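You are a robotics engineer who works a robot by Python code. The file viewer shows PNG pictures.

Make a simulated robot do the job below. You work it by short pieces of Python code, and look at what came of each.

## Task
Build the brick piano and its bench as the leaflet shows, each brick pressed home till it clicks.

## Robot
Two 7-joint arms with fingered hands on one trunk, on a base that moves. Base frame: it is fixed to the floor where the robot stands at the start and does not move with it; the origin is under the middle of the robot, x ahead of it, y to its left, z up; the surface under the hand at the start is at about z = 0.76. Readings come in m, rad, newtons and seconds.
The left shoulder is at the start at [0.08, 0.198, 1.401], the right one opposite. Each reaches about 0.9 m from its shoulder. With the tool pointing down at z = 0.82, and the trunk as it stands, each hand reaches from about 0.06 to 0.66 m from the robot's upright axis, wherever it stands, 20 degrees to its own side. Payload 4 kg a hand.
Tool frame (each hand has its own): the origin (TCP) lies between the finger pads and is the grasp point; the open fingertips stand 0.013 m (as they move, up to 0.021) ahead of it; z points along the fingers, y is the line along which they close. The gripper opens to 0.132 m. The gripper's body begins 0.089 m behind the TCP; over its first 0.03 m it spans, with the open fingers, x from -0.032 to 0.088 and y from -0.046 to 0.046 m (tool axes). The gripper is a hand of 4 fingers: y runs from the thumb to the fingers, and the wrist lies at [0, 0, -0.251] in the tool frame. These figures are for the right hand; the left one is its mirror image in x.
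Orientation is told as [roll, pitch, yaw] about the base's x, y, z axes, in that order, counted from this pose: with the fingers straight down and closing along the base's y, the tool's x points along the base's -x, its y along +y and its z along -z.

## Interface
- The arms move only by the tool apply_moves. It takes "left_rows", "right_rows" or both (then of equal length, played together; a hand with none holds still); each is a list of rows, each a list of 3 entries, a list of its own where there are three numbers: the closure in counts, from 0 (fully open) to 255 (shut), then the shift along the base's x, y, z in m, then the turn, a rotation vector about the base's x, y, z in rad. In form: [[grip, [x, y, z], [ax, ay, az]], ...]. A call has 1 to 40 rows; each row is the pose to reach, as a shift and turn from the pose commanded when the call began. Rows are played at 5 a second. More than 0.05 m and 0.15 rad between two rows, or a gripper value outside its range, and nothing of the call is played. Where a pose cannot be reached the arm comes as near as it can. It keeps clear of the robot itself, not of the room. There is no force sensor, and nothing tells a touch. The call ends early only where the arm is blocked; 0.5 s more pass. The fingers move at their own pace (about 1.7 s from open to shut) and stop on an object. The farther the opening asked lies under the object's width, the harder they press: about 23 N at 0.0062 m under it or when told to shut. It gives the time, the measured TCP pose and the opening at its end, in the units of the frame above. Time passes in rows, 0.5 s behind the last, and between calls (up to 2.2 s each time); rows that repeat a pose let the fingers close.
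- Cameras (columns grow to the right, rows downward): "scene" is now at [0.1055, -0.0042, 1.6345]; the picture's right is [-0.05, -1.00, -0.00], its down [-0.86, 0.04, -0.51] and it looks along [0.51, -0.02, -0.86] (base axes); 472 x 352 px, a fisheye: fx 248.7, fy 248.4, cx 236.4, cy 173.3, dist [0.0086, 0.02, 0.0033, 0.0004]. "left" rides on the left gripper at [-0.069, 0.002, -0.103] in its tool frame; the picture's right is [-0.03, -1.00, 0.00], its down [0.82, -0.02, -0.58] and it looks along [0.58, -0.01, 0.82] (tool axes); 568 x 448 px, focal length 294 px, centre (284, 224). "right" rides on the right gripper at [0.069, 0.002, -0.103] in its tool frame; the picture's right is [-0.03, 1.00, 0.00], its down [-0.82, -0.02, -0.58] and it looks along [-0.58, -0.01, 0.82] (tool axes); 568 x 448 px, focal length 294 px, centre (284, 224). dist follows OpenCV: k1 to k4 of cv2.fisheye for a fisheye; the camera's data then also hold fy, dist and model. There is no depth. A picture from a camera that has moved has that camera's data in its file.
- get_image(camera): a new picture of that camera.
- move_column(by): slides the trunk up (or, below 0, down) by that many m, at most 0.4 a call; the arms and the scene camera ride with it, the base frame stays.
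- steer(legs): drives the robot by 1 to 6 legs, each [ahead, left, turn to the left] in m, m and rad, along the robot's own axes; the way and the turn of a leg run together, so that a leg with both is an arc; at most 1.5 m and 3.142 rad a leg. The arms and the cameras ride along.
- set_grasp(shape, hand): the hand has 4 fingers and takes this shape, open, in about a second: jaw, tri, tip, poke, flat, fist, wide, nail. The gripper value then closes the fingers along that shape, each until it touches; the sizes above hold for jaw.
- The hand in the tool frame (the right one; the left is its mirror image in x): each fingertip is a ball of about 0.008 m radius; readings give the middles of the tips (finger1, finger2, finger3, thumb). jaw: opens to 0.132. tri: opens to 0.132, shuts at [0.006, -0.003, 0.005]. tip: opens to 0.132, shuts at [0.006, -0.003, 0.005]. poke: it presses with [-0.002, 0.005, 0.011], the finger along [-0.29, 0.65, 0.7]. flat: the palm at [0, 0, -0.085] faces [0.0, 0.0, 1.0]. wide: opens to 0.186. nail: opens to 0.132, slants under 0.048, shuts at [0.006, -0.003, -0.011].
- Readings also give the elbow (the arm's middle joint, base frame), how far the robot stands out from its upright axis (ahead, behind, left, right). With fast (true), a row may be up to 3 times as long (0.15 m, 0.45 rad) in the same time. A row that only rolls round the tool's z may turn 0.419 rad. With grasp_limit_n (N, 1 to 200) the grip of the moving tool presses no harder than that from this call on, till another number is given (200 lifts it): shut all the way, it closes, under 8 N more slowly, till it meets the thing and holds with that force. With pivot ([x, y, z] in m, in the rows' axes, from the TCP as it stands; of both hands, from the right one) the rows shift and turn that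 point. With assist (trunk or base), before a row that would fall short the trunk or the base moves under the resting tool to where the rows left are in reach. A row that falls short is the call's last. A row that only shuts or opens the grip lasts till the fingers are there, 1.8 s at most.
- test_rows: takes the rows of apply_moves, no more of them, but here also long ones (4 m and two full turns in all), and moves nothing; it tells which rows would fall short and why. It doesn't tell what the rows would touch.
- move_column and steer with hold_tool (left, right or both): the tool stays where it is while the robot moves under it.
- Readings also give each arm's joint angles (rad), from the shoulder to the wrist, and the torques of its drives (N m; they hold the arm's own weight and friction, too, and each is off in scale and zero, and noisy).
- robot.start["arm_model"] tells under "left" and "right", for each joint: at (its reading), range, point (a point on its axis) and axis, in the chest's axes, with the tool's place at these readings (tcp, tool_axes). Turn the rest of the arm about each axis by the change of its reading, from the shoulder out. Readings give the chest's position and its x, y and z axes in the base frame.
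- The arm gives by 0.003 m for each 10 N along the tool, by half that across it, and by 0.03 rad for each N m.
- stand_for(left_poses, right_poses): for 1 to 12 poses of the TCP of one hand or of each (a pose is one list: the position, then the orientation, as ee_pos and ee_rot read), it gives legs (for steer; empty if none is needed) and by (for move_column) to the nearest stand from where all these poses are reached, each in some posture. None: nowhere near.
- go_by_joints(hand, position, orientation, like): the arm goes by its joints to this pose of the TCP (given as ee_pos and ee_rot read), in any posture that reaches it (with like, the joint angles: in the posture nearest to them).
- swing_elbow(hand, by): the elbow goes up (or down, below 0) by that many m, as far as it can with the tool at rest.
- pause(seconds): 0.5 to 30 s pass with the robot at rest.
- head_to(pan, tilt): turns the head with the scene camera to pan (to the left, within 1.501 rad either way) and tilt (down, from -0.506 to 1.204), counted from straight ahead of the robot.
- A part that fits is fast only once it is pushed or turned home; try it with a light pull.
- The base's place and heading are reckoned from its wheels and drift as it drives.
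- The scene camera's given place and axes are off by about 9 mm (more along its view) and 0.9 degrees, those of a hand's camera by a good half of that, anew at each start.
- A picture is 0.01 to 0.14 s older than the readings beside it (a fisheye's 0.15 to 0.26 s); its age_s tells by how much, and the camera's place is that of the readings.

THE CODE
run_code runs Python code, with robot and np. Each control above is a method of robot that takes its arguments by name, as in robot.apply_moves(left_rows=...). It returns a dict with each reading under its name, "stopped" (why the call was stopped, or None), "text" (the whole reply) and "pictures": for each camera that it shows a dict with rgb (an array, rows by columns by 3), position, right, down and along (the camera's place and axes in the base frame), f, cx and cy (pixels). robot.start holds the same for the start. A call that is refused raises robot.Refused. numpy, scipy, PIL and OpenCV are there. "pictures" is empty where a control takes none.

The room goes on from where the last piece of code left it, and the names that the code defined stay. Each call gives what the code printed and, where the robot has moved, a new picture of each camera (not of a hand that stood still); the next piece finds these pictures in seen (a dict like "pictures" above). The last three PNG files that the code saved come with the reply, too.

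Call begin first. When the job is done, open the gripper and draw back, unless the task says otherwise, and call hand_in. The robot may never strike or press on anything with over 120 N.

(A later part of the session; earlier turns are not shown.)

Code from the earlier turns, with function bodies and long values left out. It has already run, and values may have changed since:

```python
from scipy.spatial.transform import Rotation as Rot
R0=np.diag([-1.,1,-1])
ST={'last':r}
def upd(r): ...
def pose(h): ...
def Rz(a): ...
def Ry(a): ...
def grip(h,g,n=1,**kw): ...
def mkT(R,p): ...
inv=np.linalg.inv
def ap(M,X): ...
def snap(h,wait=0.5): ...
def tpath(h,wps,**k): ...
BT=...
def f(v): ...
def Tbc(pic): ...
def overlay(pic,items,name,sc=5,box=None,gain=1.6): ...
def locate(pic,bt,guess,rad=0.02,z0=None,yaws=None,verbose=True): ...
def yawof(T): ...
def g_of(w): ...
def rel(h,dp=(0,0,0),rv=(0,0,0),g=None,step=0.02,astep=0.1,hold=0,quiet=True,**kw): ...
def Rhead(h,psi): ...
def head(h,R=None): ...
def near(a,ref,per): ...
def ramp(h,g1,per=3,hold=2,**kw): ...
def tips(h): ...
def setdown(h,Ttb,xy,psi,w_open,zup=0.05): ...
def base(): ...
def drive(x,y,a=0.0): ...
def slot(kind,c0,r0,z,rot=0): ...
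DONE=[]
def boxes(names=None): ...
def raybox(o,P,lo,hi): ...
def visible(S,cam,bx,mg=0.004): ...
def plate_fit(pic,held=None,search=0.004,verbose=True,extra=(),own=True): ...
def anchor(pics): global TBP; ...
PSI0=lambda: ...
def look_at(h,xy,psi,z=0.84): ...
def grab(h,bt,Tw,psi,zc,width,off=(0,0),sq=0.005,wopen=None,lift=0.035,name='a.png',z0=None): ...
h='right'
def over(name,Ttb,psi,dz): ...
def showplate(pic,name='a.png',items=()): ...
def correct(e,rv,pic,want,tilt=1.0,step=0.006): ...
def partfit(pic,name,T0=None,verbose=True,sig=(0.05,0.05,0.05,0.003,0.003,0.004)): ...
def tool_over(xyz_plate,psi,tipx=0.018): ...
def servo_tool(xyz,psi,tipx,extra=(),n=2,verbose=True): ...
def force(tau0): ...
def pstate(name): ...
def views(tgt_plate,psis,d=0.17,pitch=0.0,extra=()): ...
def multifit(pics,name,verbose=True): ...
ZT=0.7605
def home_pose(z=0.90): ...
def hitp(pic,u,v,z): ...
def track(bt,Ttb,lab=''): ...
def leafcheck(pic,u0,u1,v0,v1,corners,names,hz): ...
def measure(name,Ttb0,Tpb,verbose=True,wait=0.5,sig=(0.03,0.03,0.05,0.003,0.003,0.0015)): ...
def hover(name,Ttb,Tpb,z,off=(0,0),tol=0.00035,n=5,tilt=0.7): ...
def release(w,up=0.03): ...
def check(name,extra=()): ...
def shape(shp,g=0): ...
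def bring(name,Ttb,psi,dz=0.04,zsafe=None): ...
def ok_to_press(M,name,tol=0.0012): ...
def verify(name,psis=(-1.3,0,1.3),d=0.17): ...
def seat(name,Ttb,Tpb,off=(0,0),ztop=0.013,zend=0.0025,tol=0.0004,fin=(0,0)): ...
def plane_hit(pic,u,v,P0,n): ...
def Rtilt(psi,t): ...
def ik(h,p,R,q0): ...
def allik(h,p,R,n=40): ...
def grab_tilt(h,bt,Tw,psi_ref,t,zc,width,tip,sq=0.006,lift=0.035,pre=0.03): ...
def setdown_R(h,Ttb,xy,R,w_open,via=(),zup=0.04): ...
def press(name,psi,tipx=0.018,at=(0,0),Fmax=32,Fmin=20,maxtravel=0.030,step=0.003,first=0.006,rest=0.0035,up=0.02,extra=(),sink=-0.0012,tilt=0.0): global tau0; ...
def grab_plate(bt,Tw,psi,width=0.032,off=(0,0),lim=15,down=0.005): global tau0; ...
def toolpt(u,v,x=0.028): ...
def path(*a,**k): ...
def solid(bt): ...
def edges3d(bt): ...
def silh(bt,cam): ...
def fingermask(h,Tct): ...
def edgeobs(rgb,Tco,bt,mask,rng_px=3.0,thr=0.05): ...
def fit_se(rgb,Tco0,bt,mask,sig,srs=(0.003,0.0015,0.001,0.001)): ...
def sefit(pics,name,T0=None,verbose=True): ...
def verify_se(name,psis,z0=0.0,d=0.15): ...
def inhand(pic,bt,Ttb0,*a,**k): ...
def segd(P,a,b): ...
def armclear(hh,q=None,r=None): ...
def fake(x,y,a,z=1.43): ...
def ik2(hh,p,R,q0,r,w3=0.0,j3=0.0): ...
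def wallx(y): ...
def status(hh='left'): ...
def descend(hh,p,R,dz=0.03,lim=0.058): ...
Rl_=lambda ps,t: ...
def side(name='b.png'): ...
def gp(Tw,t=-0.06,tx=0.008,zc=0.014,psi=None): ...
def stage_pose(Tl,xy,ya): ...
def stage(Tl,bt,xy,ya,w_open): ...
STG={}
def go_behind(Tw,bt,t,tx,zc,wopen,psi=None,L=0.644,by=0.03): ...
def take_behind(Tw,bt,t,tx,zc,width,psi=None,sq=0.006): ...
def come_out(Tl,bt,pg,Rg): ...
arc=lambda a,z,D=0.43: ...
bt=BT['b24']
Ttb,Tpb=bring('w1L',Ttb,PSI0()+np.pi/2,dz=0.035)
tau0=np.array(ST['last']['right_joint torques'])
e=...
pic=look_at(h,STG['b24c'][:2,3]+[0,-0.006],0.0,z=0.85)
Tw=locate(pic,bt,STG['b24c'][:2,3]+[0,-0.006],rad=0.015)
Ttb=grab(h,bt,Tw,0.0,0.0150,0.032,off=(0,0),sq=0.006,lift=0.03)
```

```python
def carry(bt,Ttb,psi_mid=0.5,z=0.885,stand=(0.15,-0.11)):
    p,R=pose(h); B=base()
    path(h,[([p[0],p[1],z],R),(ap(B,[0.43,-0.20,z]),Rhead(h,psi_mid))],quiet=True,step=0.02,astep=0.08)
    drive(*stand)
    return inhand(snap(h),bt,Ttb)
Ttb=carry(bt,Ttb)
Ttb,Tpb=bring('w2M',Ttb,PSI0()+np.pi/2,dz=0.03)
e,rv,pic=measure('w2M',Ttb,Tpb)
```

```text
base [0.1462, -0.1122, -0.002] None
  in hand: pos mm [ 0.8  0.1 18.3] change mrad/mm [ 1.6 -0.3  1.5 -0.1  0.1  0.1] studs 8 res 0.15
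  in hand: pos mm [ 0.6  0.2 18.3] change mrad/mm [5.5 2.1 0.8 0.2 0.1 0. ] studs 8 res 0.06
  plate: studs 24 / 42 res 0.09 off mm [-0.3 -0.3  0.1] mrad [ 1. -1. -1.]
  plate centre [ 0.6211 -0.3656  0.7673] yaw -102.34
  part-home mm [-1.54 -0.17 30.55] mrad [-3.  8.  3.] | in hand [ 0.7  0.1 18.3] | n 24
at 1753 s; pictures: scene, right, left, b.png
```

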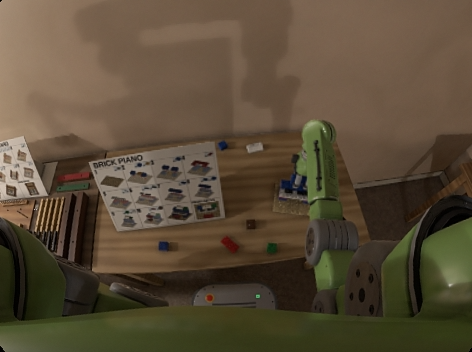

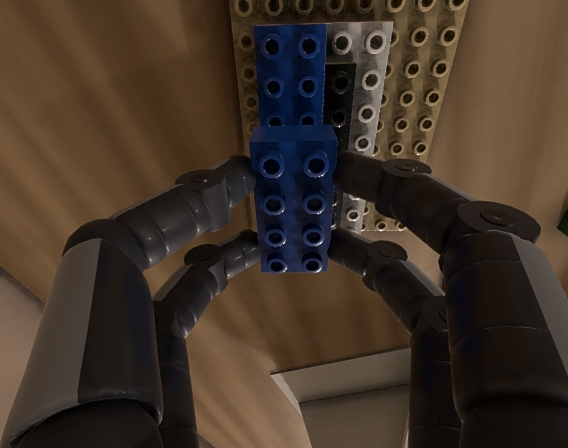

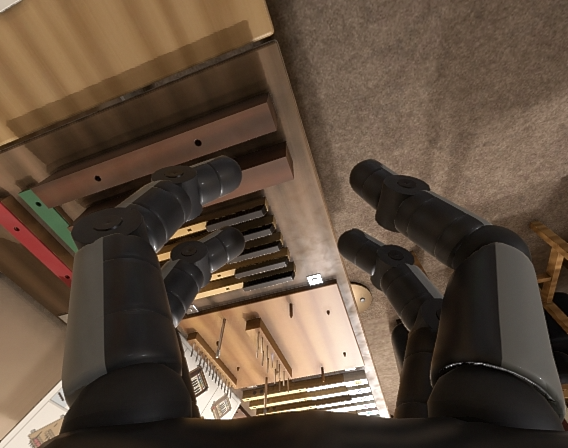

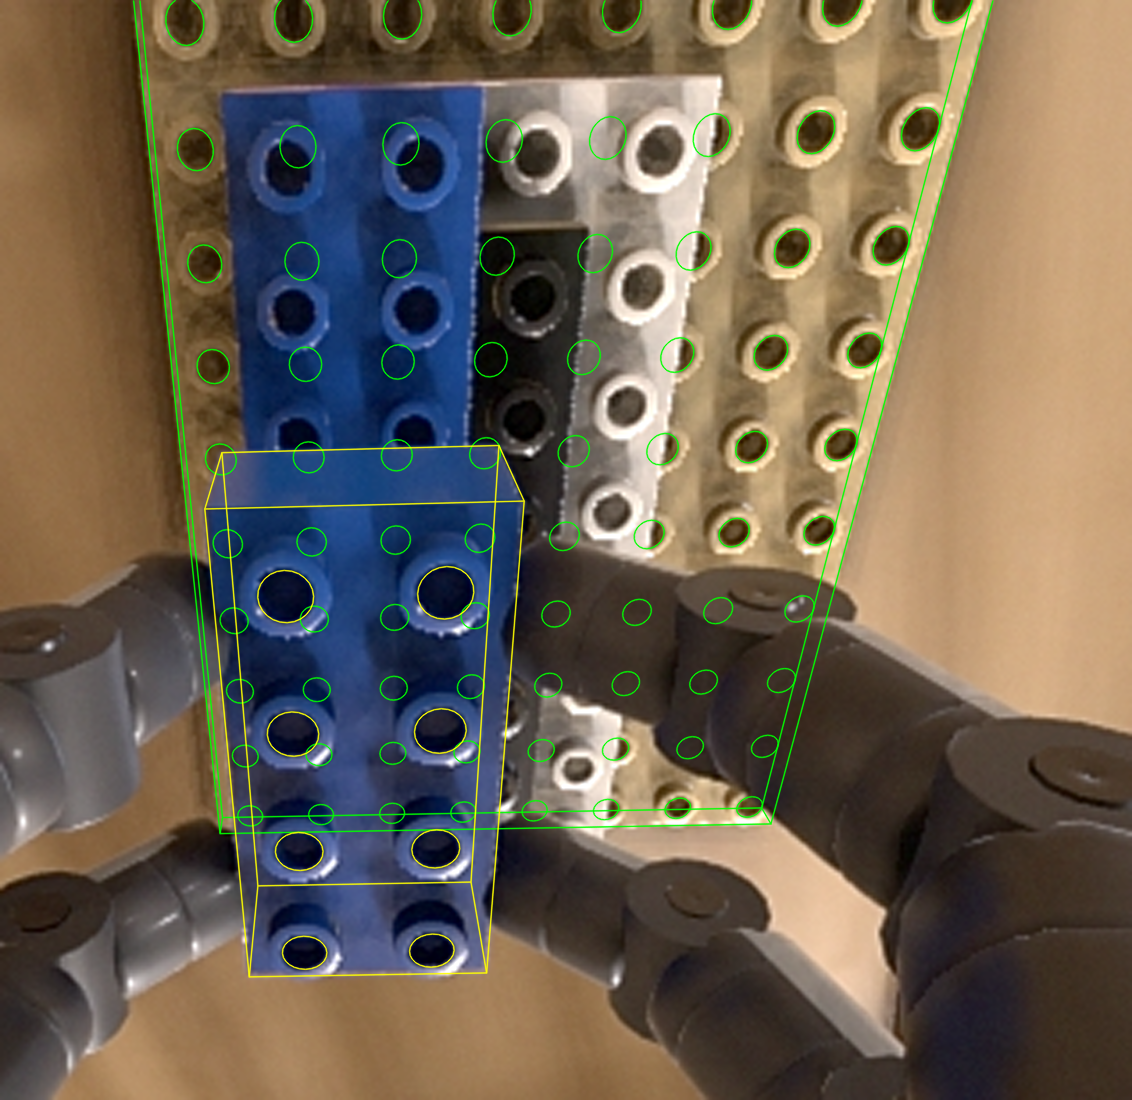

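```python
Ttb=pic['Ttb']
e,rv,pic=seat('w2M',Ttb,Tpb)
assert np.abs(e[:2]).max()<0.0008
release(0.046,up=0.035)
M,pic=check('w2M')
if ok_to_press(M,'w2M'):
    shape('jaw',255)
    pic=press('w2M',PSI0()+np.pi/2,tipx=0,sink=-0.0004,Fmin=22)
    shape('jaw',0)
    V,M=verify('w2M',psis=(PSI0()+1.3,PSI0()+0.2,PSI0()-0.8))
```

```text
part-home mm [-1.59 -0.11 30.43] mrad [-3.  8.  3.] | in hand [ 0.6  0.2 18.4] | n 24
  part-home mm [-0.18 -0.02 12.69] mrad [-1. -3.  3.] | in hand [ 0.6  0.2 18.4] | n 20
  part-home mm [-0.16 -0.06 12.73] mrad [-1. -3.  3.] | in hand [ 0.6  0.2 18.4] | n 20
  part-home mm [0.34 0.47 5.34] mrad [-3. -5. -5.] | in hand [ 0.5  0.2 18.4] | n 21
  part-home mm [-0.16  0.43  5.68] mrad [5. 5. 4.] | in hand [ 0.5  0.2 18.4] | n 19
  part-home mm [-0.37 -0.26  5.45] mrad [-6.  2. -5.] | in hand [ 0.5  0.2 18.5] | n 19
  part-home mm [-0.21 -0.07  4.22] mrad [-6. -0.  3.] | in hand [ 0.6  0.2 18.3] | n 20
  part-home mm [-0.18 -0.02  3.93] mrad [-6.  0.  2.] | in hand [ 0.6  0.2 18.2] | n 20
   w2M vs home mm [-0.28  0.04  3.31] mrad [-5.  7.  1.] studs 8
   stud offsets: lateral max 0.17, z 3.10..3.52
    6:(0.2 -0.1 3.5) 6N | 9:(0.2 -0.1 3.1) 11N | 12:(0.2 0.3 2.8) 15N | 15:(0.1 0.4 0.7) 16N | 18:(0.0 0.1 0.2) 19N | 21:(-0.1 -0.0 -0.2) 23N | 24:(-0.1 0.0 -0.2) 27N | 27:(-0.1 0.2 -0.5) 31N
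w2M vs home mm [0.04 0.03 0.18] mrad [-1.  1.  0.] stud z 0.13 0.22 res 0.12 n [8, 8, 8]
  plate centre [ 0.621  -0.3665  0.768 ] yaw -102.27
at 1797 s; pictures: scene, right, a.png
```

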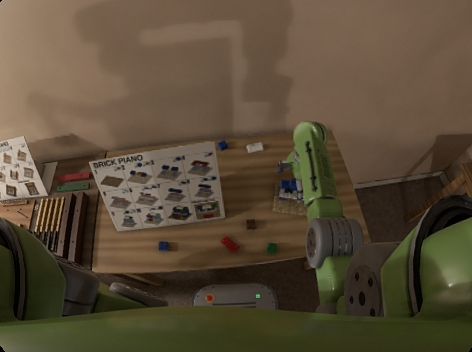

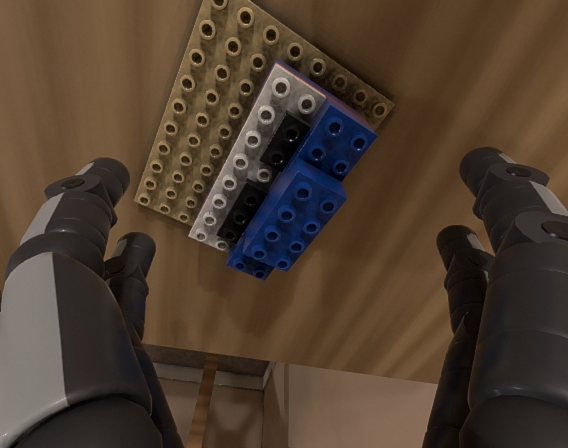

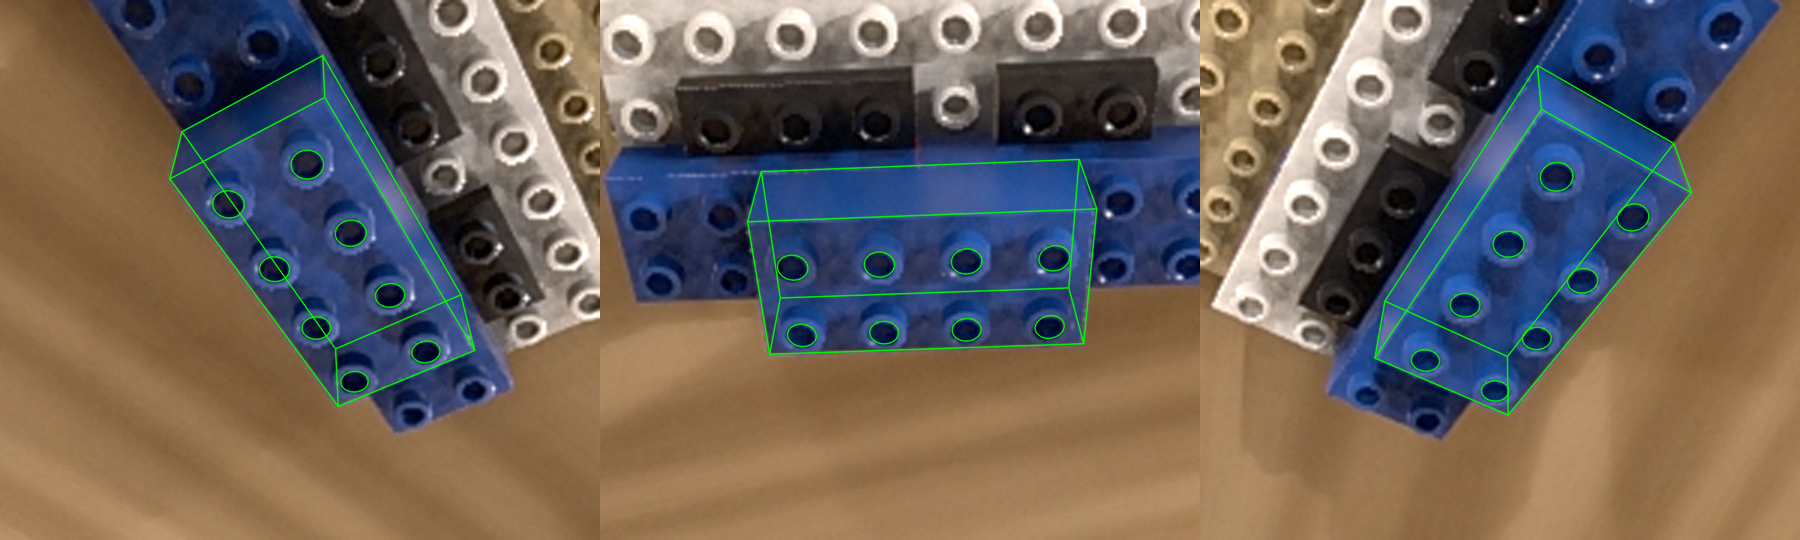

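```python
DONE.append('w2M')
home_pose(); drive(0.04,0.04)
bt=BT['b22']
pic=look_at(h,(0.447,0.128),0.0,z=0.85)
Tw=locate(pic,bt,(0.447,0.128),rad=0.018)
grip(h,g_of(0.044),2)
Ttb=grab(h,bt,Tw,0.0,0.0150,0.032,off=(0.018,0),sq=0.006,lift=0.03)
Ttb=carry(bt,Ttb)
Ttb,Tpb=bring('w2L',Ttb,PSI0()+np.pi/2,dz=0.035)
e,rv,pic=measure('w2L',Ttb,Tpb)
```

```text
base [0.0422, 0.0421, -0.005] None
  found [0.4507 0.1258] yaw 87.3 score 0.53 studs 4 / 4 res 0.07
  found [0.4508 0.1268] yaw 87.4 score 0.54 studs 4 / 4 res 0.07
  corr mm [ -0.2   0.7 -28.8] mrad [-2.  3. -1.]
  found [0.4511 0.1257] yaw 87.0 score 0.52 studs 4 / 4 res 0.2
  corr mm [ 0.1  1.2 -0.1] mrad [-2.  3. -9.]
  found [0.4519 0.1276] yaw 87.0 score 0.54 studs 4 / 4 res 0.19
  in hand: pos mm [18.3 -0.6 19.7] change mrad/mm [-5.4 11.3 -2.1 -0.3  0.2  0.7] studs 4 res 0.05
  in hand: pos mm [18.4  0.4 19.4] change mrad/mm [-5.2  1.3  1.2  1.   0.1  0.3] studs 4 res 0.05
  w 0.0253 [[18.4, 22.6, 4.8], [-18.0, 19.6, 4.6], [-17.4, -19.1, 5.3], [18.0, -22.3, 5.4]]
  in hand: pos mm [18.5  0.5 19.9] change mrad/mm [ 2.8  2.6 -1.   0.1  0.1 -0.5] studs 4 res 0.04
base [0.1497, -0.1087, -0.0] None
  in hand: pos mm [18.2  1.  20.3] change mrad/mm [ -7.4 -12.7   9.    0.4  -0.3  -0.4] studs 4 res 0.11
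  in hand: pos mm [18.1  1.  20.1] change mrad/mm [ 2.8 -4.8 -2.   0.  -0.1  0.2] studs 4 res 0.04
  plate: studs 18 / 43 res 0.13 off mm [ 0.8 -2.5 -0.5] mrad [-3.  0. -6.]
  plate centre [ 0.6184 -0.3668  0.7675] yaw -102.59
  part-home mm [-1.27  3.46 37.25] mrad [-3. 20.  1.] | in hand [18.   1.  20.2] | n 21
at 1827 s; pictures: scene, right, left, a.png, b.png
```

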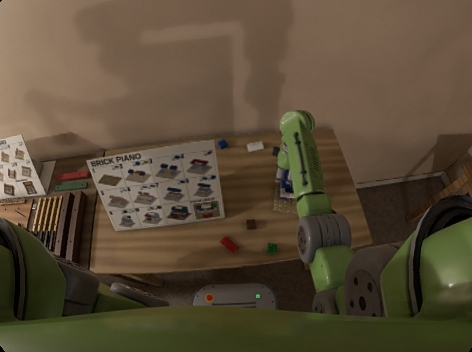

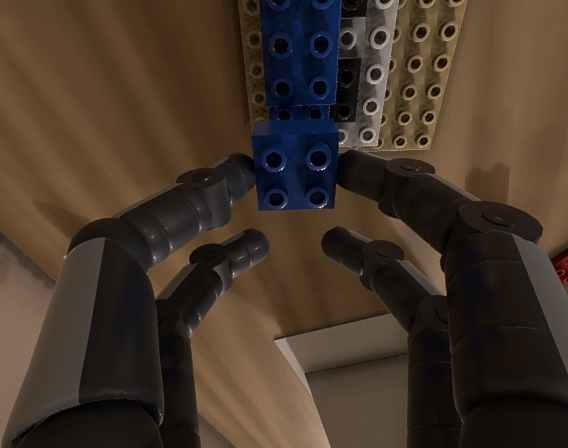

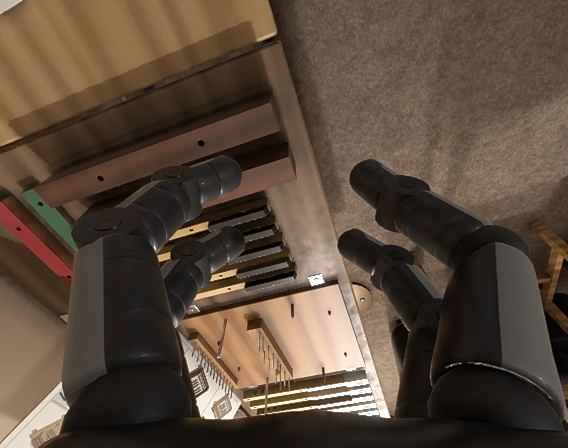

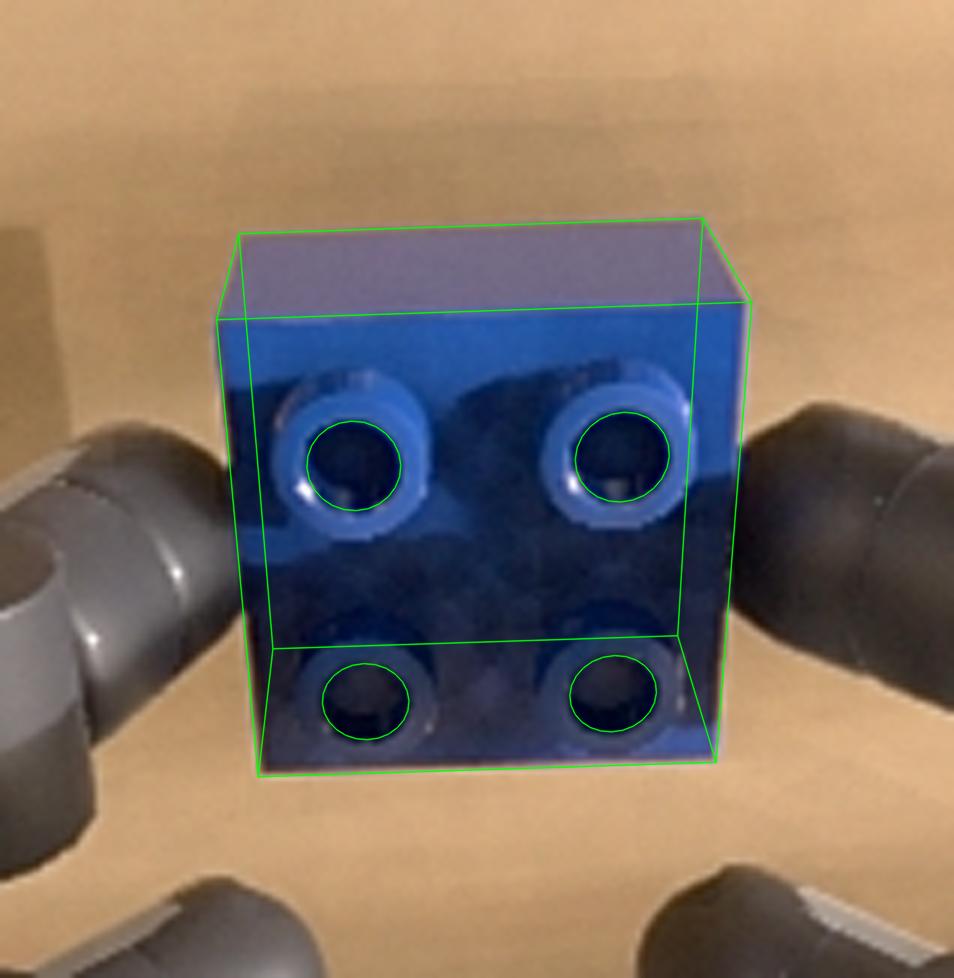

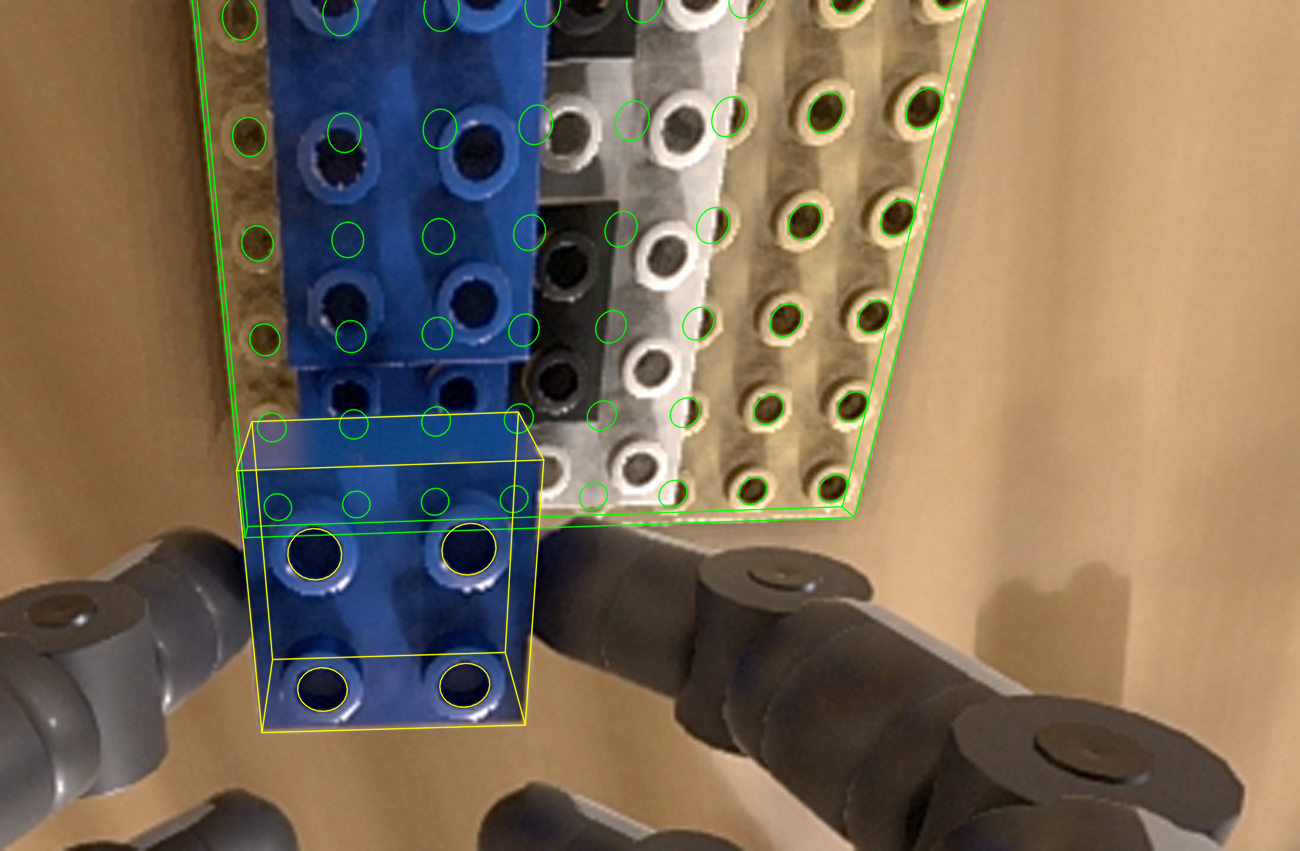

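```python
Ttb=pic['Ttb']
e,rv,pic=seat('w2L',Ttb,Tpb,off=(-0.002,0),ztop=0.024,fin=(-0.0002,0))
assert np.abs(e[:2]).max()<0.0008
release(0.046,up=0.035)
M,pic=check('w2L')
if ok_to_press(M,'w2L'):
    shape('jaw',255)
    pic=press('w2L',PSI0()+np.pi/2,tipx=0.018,Fmax=26,Fmin=20)
    shape('jaw',0)
    V,M=verify('w2L',psis=(PSI0()+1.3,PSI0()+0.2,PSI0()-0.8))
```

```text
part-home mm [-1.27  3.5  37.19] mrad [-4. 20.  1.] | in hand [18.1  1.1 20.2] | n 21
  part-home mm [-2.38 -1.04 24.9 ] mrad [-2.  8.  0.] | in hand [18.   1.1 20.2] | n 19
  part-home mm [-1.94  0.22 24.21] mrad [-0. -2. -1.] | in hand [18.   1.  20.2] | n 18
  part-home mm [-1.6  -0.02  5.97] mrad [-0.  2. -1.] | in hand [18.   1.  20.2] | n 15
  part-home mm [-0.4   0.08  5.56] mrad [-0.  2. -2.] | in hand [18.   1.  20.2] | n 15
  part-home mm [-0.11  0.06  4.07] mrad [-9.  5. -2.] | in hand [18.1  1.1 19.7] | n 15
  part-home mm [-0.15  0.03  4.01] mrad [-10.   6.  -2.] | in hand [18.1  1.1 19.7] | n 15
   w2L vs home mm [-0.23  0.05  3.59] mrad [-7.  7.  0.] studs 4
   stud offsets: lateral max 0.22, z 3.47..3.70
    6:(0.2 0.8 2.7) 4N | 9:(-0.5 1.2 1.8) 8N | 12:(-0.2 1.0 -0.8) 8N | 15:(-0.1 1.2 -1.0) 11N | 18:(-0.2 1.7 -1.5) 16N | 21:(-0.2 1.9 -1.9) 21N
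w2L vs home mm [ 0.09  0.05 -0.11] mrad [-2. -7.  0.] stud z -0.18 -0.03 res 0.06 n [4, 4, 4]
  plate centre [ 0.618  -0.3671  0.767 ] yaw -102.17
at 1863 s; pictures: scene, right, a.png
```

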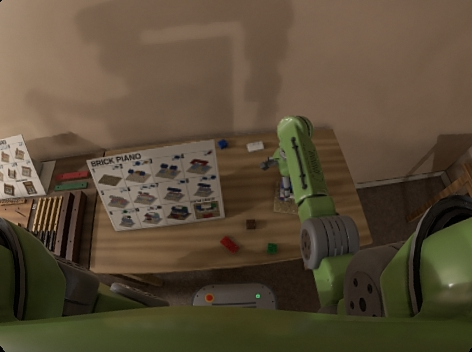

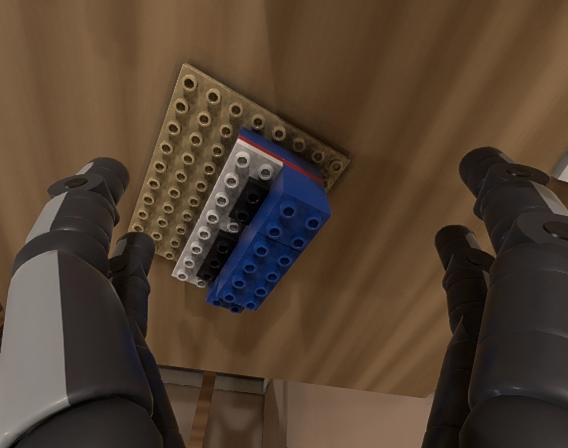

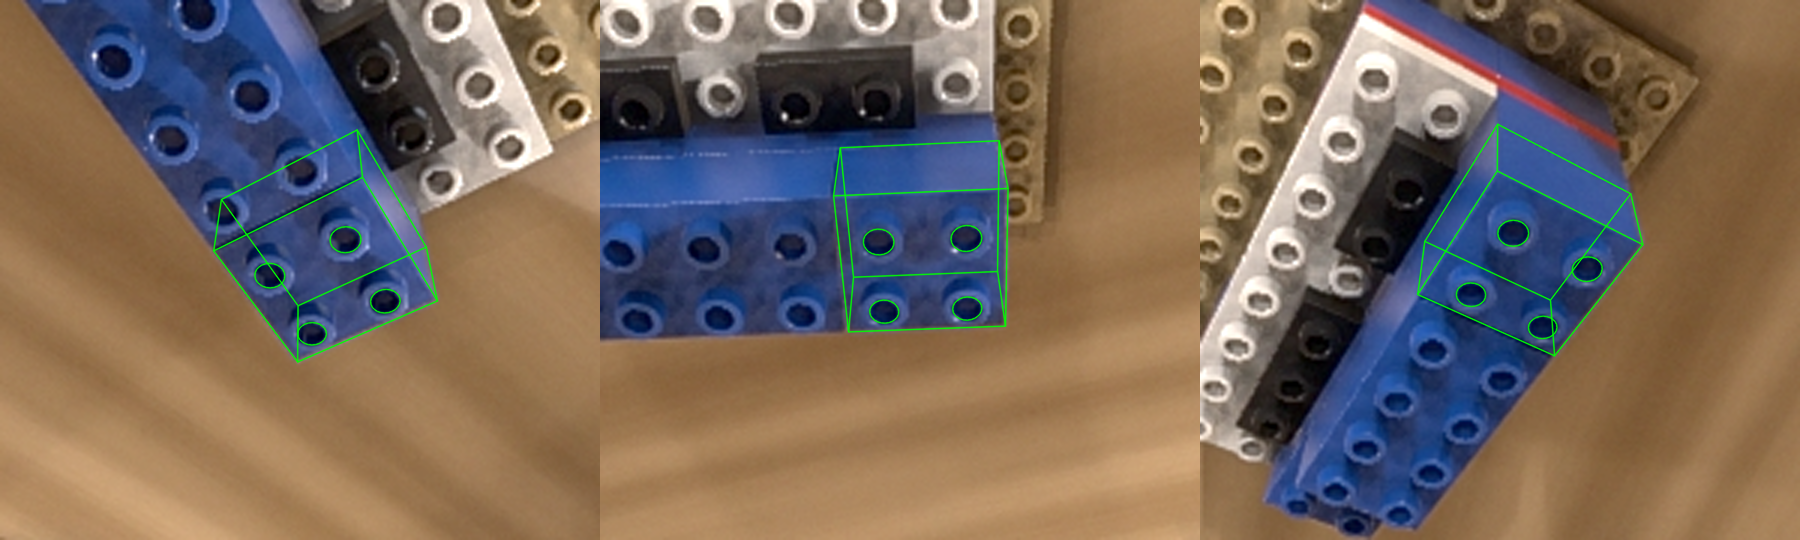

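```python
DONE.append('w2L')
home_pose(z=0.93); drive(0.30,-0.12)
Rr_=lambda ps,t:Rz(ps)@Ry(t)@R0
path(h,[([0.80,-0.17,0.90],Rr_(0.4,-0.12))],g=g_of(0.044),quiet=True,step=0.025); status('right')
pic=snap(h)
Tw=locate(pic,bt,(0.88,-0.088),rad=0.02)
print(np.degrees(near(yawof(Tw),0.5,np.pi/2)))
```

```text
base [0.2974, -0.1244, -0.007] None
  p [ 0.8   -0.17   0.899] fore 0.178 slope -10 hand 0.136 wall gap 0.098 chest z 1.3562 q [-0.34 -0.3   1.26  0.79  0.67 -2.   -0.97]
  found [ 0.8805 -0.0975] yaw 118.4 score 0.42 studs 4 / 4 res 0.07
28.360986006546444
at 1872 s; pictures: scene, right, left
```

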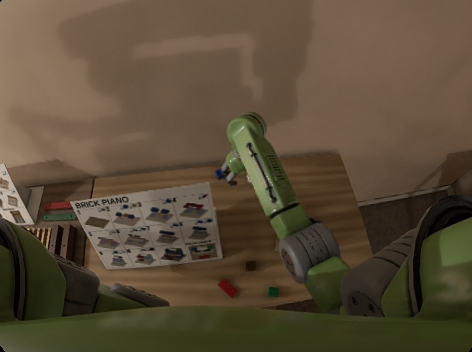

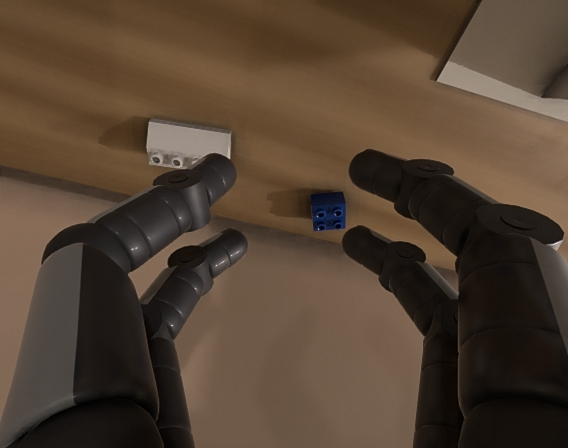

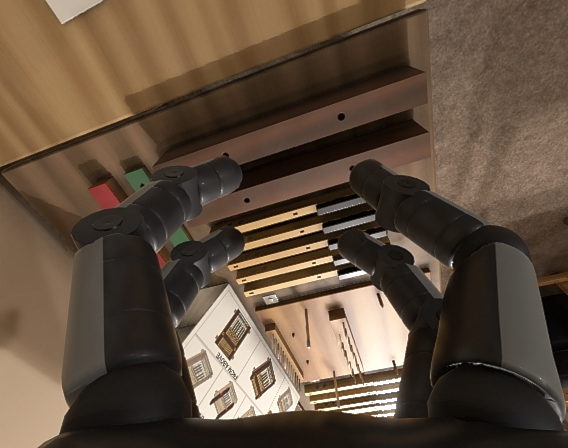

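```python
for uv in ((0,166),(215,215),(340,246),(450,272)): print('edge',hitp(pic,*uv,ZT).round(3))
g0=hitp(pic,190,142,ZT+0.012); print(g0)
Tsl=locate(pic,BT['slope'],g0[:2],rad=0.012,yaws=np.radians(np.arange(0,360,4)))
overlay(pic,[(inv(Tbc(pic))@Tsl,BT['slope'])],'b.png',6)
FARP=np.array([-0.018,0,0.005])
Rg=Rr_(near(yawof(Tw),0.5,np.pi/2),-0.12); pg=Tw[:3,3]+[0,0,0.015]-Rg@FARP
print(pg,tpath(h,[(pg+[0,0,0.03],Rg),(pg,Rg)]))
descend('right',pg+[-0.008,0,0.04],Rg,dz=0.04)
```

```text
edge [ 0.948 -0.392  0.76 ]
edge [ 0.934 -0.199  0.76 ]
edge [ 0.928 -0.057  0.76 ]
edge [0.919 0.091 0.76 ]
[ 0.85538796 -0.2344956   0.7725    ]
  found [ 0.8613 -0.234 ] yaw -78.2 score 0.39 studs 2 / 4 res 0.02
[ 0.86425964 -0.10622514  0.77830922] every row is in reach
  p [ 0.82  -0.149  0.872] fore 0.152 slope -6 hand 0.132 wall gap 0.073 chest z 1.3562 q [-0.37 -0.14  1.11  0.7   0.61 -1.89 -1.03]
  p [ 0.837 -0.128  0.846] fore 0.129 slope -1 hand 0.129 wall gap 0.052 chest z 1.3562 q [-0.4   0.    0.97  0.62  0.56 -1.78 -1.09]
  p [ 0.855 -0.106  0.816] fore 0.110 slope 4 hand 0.132 wall gap 0.030 chest z 1.3546 q [-0.42  0.19  0.79  0.52  0.5  -1.65 -1.16]
at 1875 s; pictures: scene, right, b.png
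```

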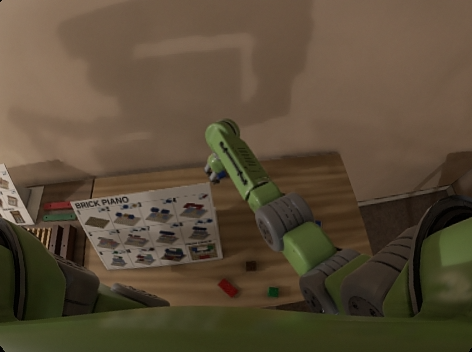

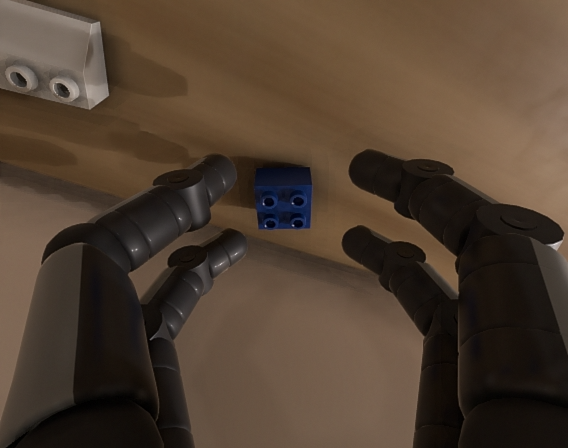

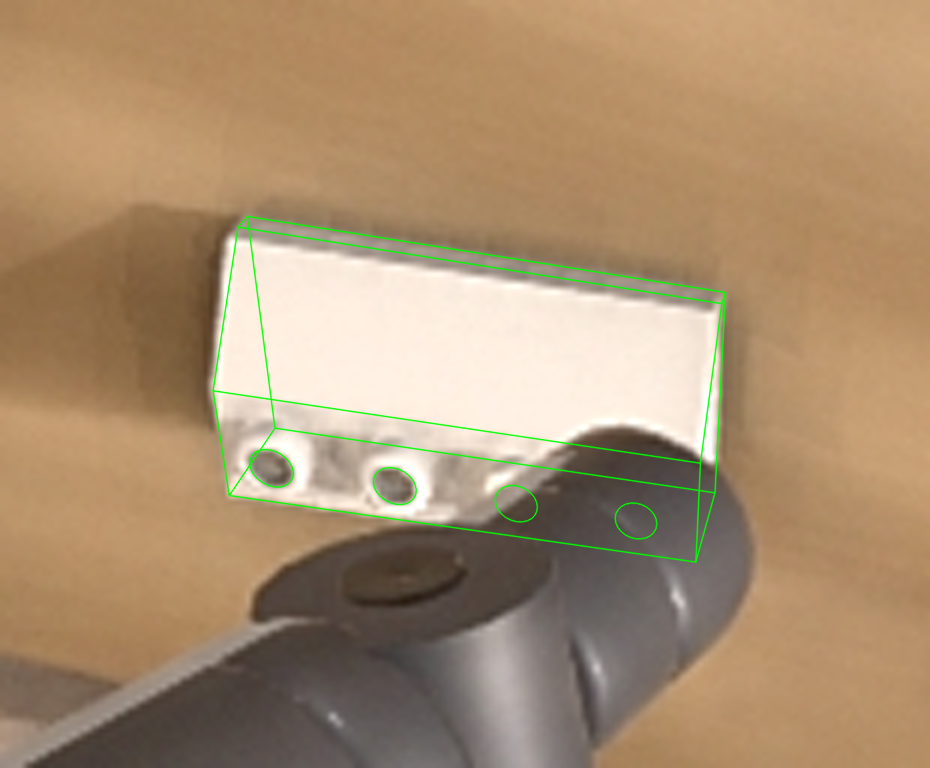

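```python
pic=snap(h); Tw=locate(pic,bt,Tw[:2,3],rad=0.008,yaws=yawof(Tw)+np.radians(np.arange(-6,6.1,1.5)))
Ttb=grab_tilt(h,bt,Tw,0.5,-0.12,0.015,0.032,FARP,lift=0.025); status('right')
```

```text
found [ 0.8797 -0.0981] yaw 118.4 score 0.51 studs 4 / 4 res 0.11
  found [ 0.8818 -0.0978] yaw 118.4 score 0.49 studs 4 / 4 res 0.1
  corr [  1.7   1.  -32. ]
  found [ 0.8816 -0.0978] yaw 118.7 score 0.46 studs 4 / 4 res 0.09
  corr [-1.4 -0.7  0.9]
  in hand: pos mm [-15.9   0.5  18.7] change mrad/mm [ 3.4 -7.6 -0.6  0.1  0.8 -0.8] studs 4 res 0.1
  in hand: pos mm [-15.8   0.4  18.8] change mrad/mm [ 3.1 -0.3  4.3 -0.1  0.1 -0.1] studs 4 res 0.06
  w 0.0264 [[17.3, 21.1, 5.3], [-18.6, 22.4, 7.0], [-18.7, -22.1, 5.0], [17.5, -19.9, 4.6]]
  in hand: pos mm [-15.4   0.3  18.6] change mrad/mm [-1.3 16.9  0.6 -0.1  0.4  0.2] studs 4 res 0.03
  p [ 0.863 -0.106  0.802] fore 0.110 slope 7 hand 0.140 wall gap 0.023 chest z 1.3546 q [-0.41  0.26  0.7   0.48  0.48 -1.58 -1.21]
at 1885 s; pictures: scene, right, a.png
```

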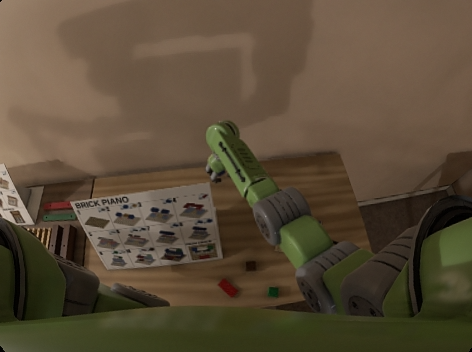

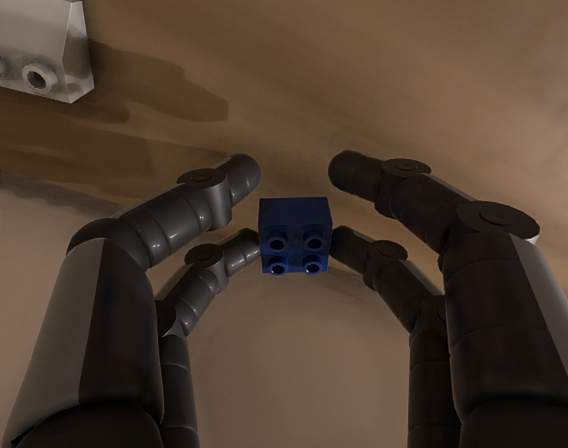

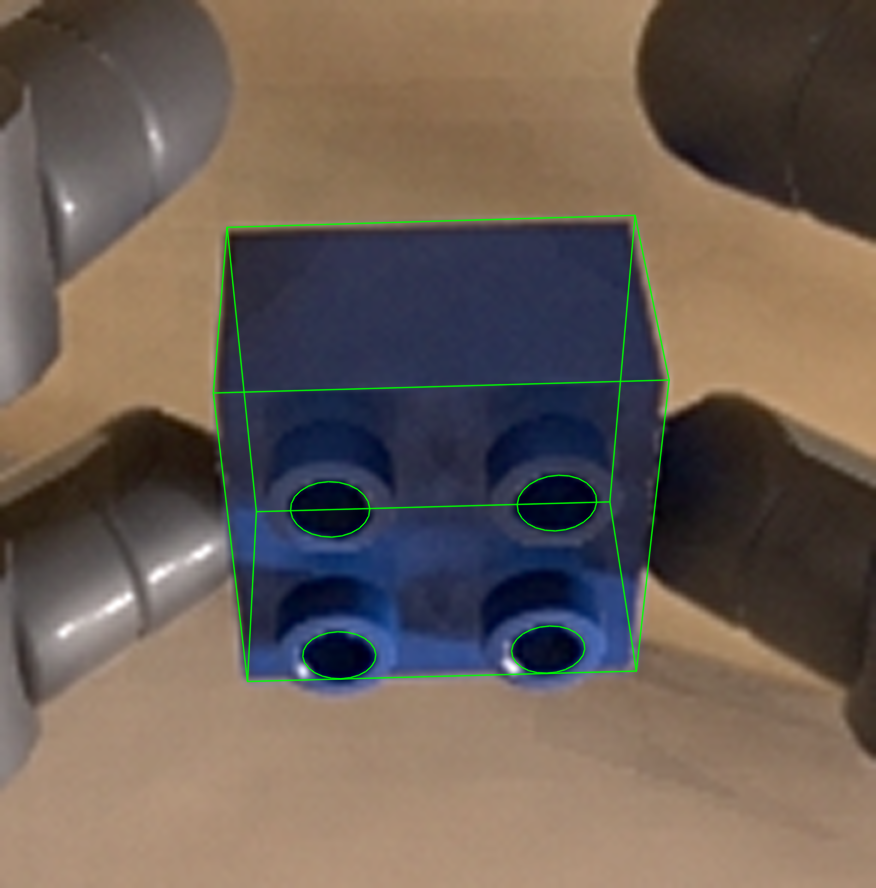

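```python
def put(Ttb,bt,xy,psi,w_open,zup=0.05,per=np.pi/2):
    """set a held part down level, whatever its tilt in the hand"""
    a=yawof(mkT(Rhead(h,psi),[0,0,0])@Ttb)
    tg=lambda Ttb:mkT(Rz(a),[xy[0],xy[1],ZT])@inv(Ttb)
    T=tg(Ttb); p0,Ra=pose(h)
    path(h,[([p0[0],p0[1],max(p0[2],T[2,3]+0.04)],Ra),(T[:3,3]+[0,0,0.04],T[:3,:3]),(T[:3,3]+[0,0,0.015],T[:3,:3])],quiet=True,step=0.02,astep=0.08)
    pic=snap(h); Ttb=inhand(pic,bt,Ttb); T=tg(Ttb); p0,Ra=pose(h)
    rel(h,T[:3,3]-p0+[0,0,0.003],Rot.from_matrix(T[:3,:3]@Ra.T).as_rotvec(),step=0.006); upd(robot.pause(seconds=0.5))
    rel(h,[0,0,T[2,3]-pose(h)[0][2]-0.0005],step=0.002)
    pic=snap(h); T2=inhand(pic,bt,Ttb); W=pic['Tbt']@T2; print('  over table',round((W[2,3]-ZT)*1000,1))
    ramp(h,g_of(w_open),per=4); rel(h,[0,0,zup],step=0.012)
    pic=snap(h); return locate(pic,bt,xy,rad=0.008,yaws=yawof(W)+np.radians(np.arange(-9,9.1,1.5)))
path(h,[([0.83,-0.13,0.83],Rg)],quiet=True,step=0.015)
Tw=put(Ttb,bt,(0.755,-0.20),0.0,0.046)
Ttb=grab(h,bt,Tw,0.0,0.0150,0.032,off=(0.018,0),sq=0.006,lift=0.03)
p,R=pose(h); path(h,[([p[0],p[1],0.89],R),([0.76,-0.25,0.89],R)],quiet=True,step=0.02)
drive(0.15,-0.11); Ttb=inhand(snap(h),bt,Ttb)
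Tt,_=over('w2R',Ttb,PSI0()-np.pi/2,0.035); print(Tt[:3,3],tpath(h,[(Tt[:3,3]+[0,0,0.01],Rhead(h,-0.9)),(Tt[:3,3],Tt[:3,:3]),(Tt[:3,3]-[0,0,0.05],Tt[:3,:3])]))
```

```text
  in hand: pos mm [-15.8   0.1  18.9] change mrad/mm [ -0.2  -2.3 -14.9  -0.2  -0.4  -0.2] studs 2 res 0.02
  in hand: pos mm [-15.9   0.1  18.7] change mrad/mm [ 0.7 -0.   1.8 -0.  -0.1  0.2] studs 2 res 0.01
  over table -0.5
  found [ 0.7539 -0.1975] yaw 90.3 score 0.52 studs 4 / 4 res 0.08
  found [ 0.7549 -0.1986] yaw 90.2 score 0.62 studs 4 / 4 res 0.06
  corr mm [  0.6  -0.2 -30.1] mrad [-4. -3. -2.]
  found [ 0.7559 -0.1983] yaw 89.9 score 0.56 studs 4 / 4 res 0.18
  corr mm [-0.7  1.3  0.1] mrad [ 0.  4. -2.]
  found [ 0.7565 -0.1983] yaw 89.9 score 0.57 studs 4 / 4 res 0.23
  in hand: pos mm [18.  -0.7 20.4] change mrad/mm [-10.4  12.3  -1.7  -0.3   0.1   0.7] studs 4 res 0.06
  in hand: pos mm [18.1 -1.7 20.3] change mrad/mm [-1.2 12.8 -3.1 -1.   0.1  0. ] studs 4 res 0.05
  w 0.0253 [[17.2, 22.2, 5.5], [-18.4, 16.3, 5.1], [-18.1, -15.8, 5.4], [17.4, -24.1, 5.1]]
  in hand: pos mm [18.3 -1.3 21.4] change mrad/mm [ 5.7  0.1 -0.5  0.4  0.2 -1.1] studs 4 res 0.08
base [0.1505, -0.1079, 0.006] None
  in hand: pos mm [18.4 -1.5 21.6] change mrad/mm [ 5.3  5.9 -2.  -0.1  0.1 -0.2] studs 4 res 0.07
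[ 0.63617941 -0.43906802  0.86828747] every row is in reach
at 1911 s; pictures: scene, right, left, a.png
```

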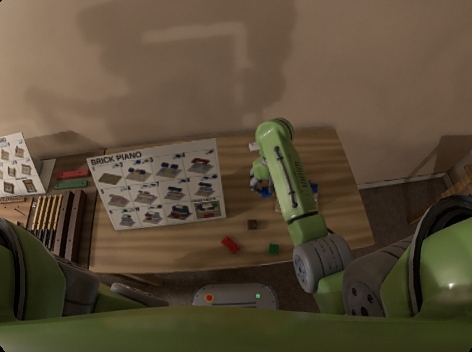

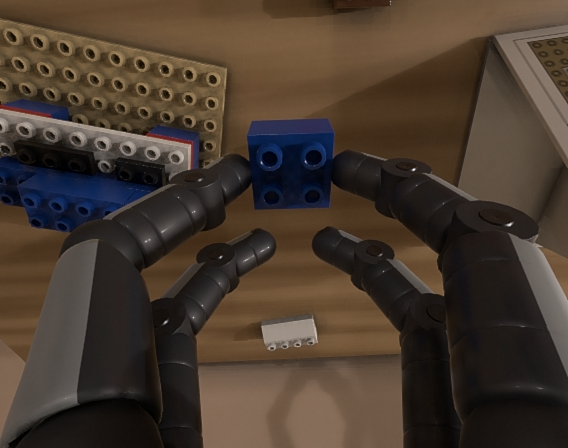

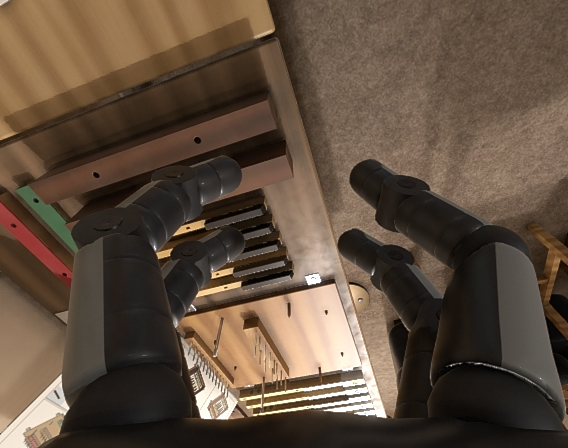

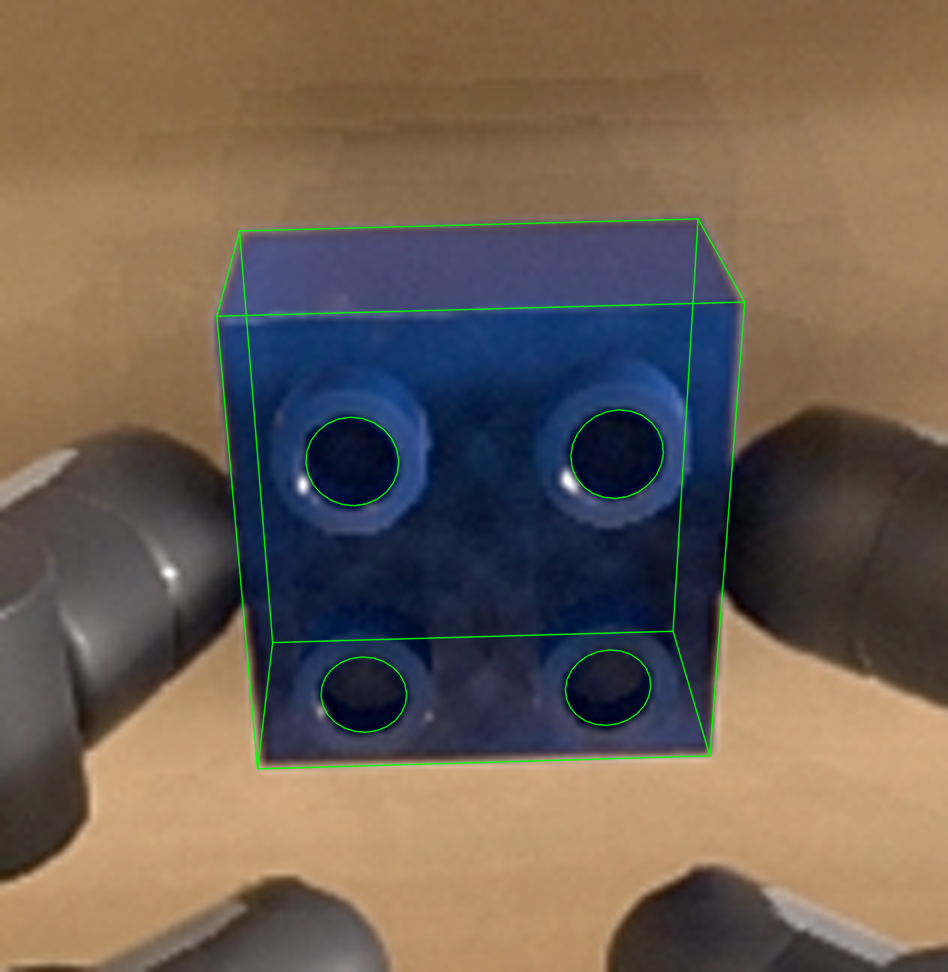

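```python
Ttb,Tpb=bring('w2R',Ttb,PSI0()-np.pi/2,dz=0.035)
e,rv,pic=measure('w2R',Ttb,Tpb)
assert np.abs(e[:2]).max()<0.007 and len(pic['used'])>=12
Ttb=pic['Ttb']
e,rv,pic=seat('w2R',Ttb,Tpb,off=(0.002,0),ztop=0.024,fin=(0.0002,0))
```

```text
in hand: pos mm [18.6 -1.3 21.2] change mrad/mm [ -3.9 -17.8   9.4   0.1   0.2   0.4] studs 4 res 0.03
  plate: studs 20 / 42 res 0.06 off mm [ 1.1 -1.5 -1.1] mrad [-3. -0. -6.]
  plate centre [ 0.6162 -0.3679  0.7659] yaw -102.54
  part-home mm [-2.21  1.51 38.51] mrad [ -8. -16.  16.] | in hand [18.6 -1.2 21.2] | n 20
  part-home mm [-2.22  1.53 38.54] mrad [ -8. -16.  16.] | in hand [18.6 -1.2 21.2] | n 20
  part-home mm [ 1.82 -0.2  23.4 ] mrad [-7.  1. -1.] | in hand [18.6 -1.2 21.2] | n 18
  part-home mm [ 2.24 -0.67  5.46] mrad [ 1.  2. -1.] | in hand [18.6 -1.2 21.2] | n 17
  part-home mm [0.4  0.89 6.03] mrad [ 1.  2. -1.] | in hand [18.6 -1.2 21.1] | n 17
  part-home mm [-0.46  0.43  5.03] mrad [ 1. -0. -3.] | in hand [18.5 -1.2 21.2] | n 19
  part-home mm [ 0.14 -0.58  5.62] mrad [ 0. -2.  3.] | in hand [18.7 -1.2 21.1] | n 17
  part-home mm [ 0.1  -0.59  5.64] mrad [ 0. -2.  3.] | in hand [18.7 -1.2 21.1] | n 17
  part-home mm [0.41 0.29 5.22] mrad [ 0. -2.  3.] | in hand [18.7 -1.2 21.1] | n 17
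  part-home mm [-0.1  -0.21  3.98] mrad [-8.  0. -4.] | in hand [18.7 -1.5 21. ] | n 18
  part-home mm [-0.15 -0.21  3.82] mrad [-7. 10. -6.] | in hand [19.  -1.5 20.8] | n 17
at 1926 s; pictures: scene, right, b.png, a.png
```

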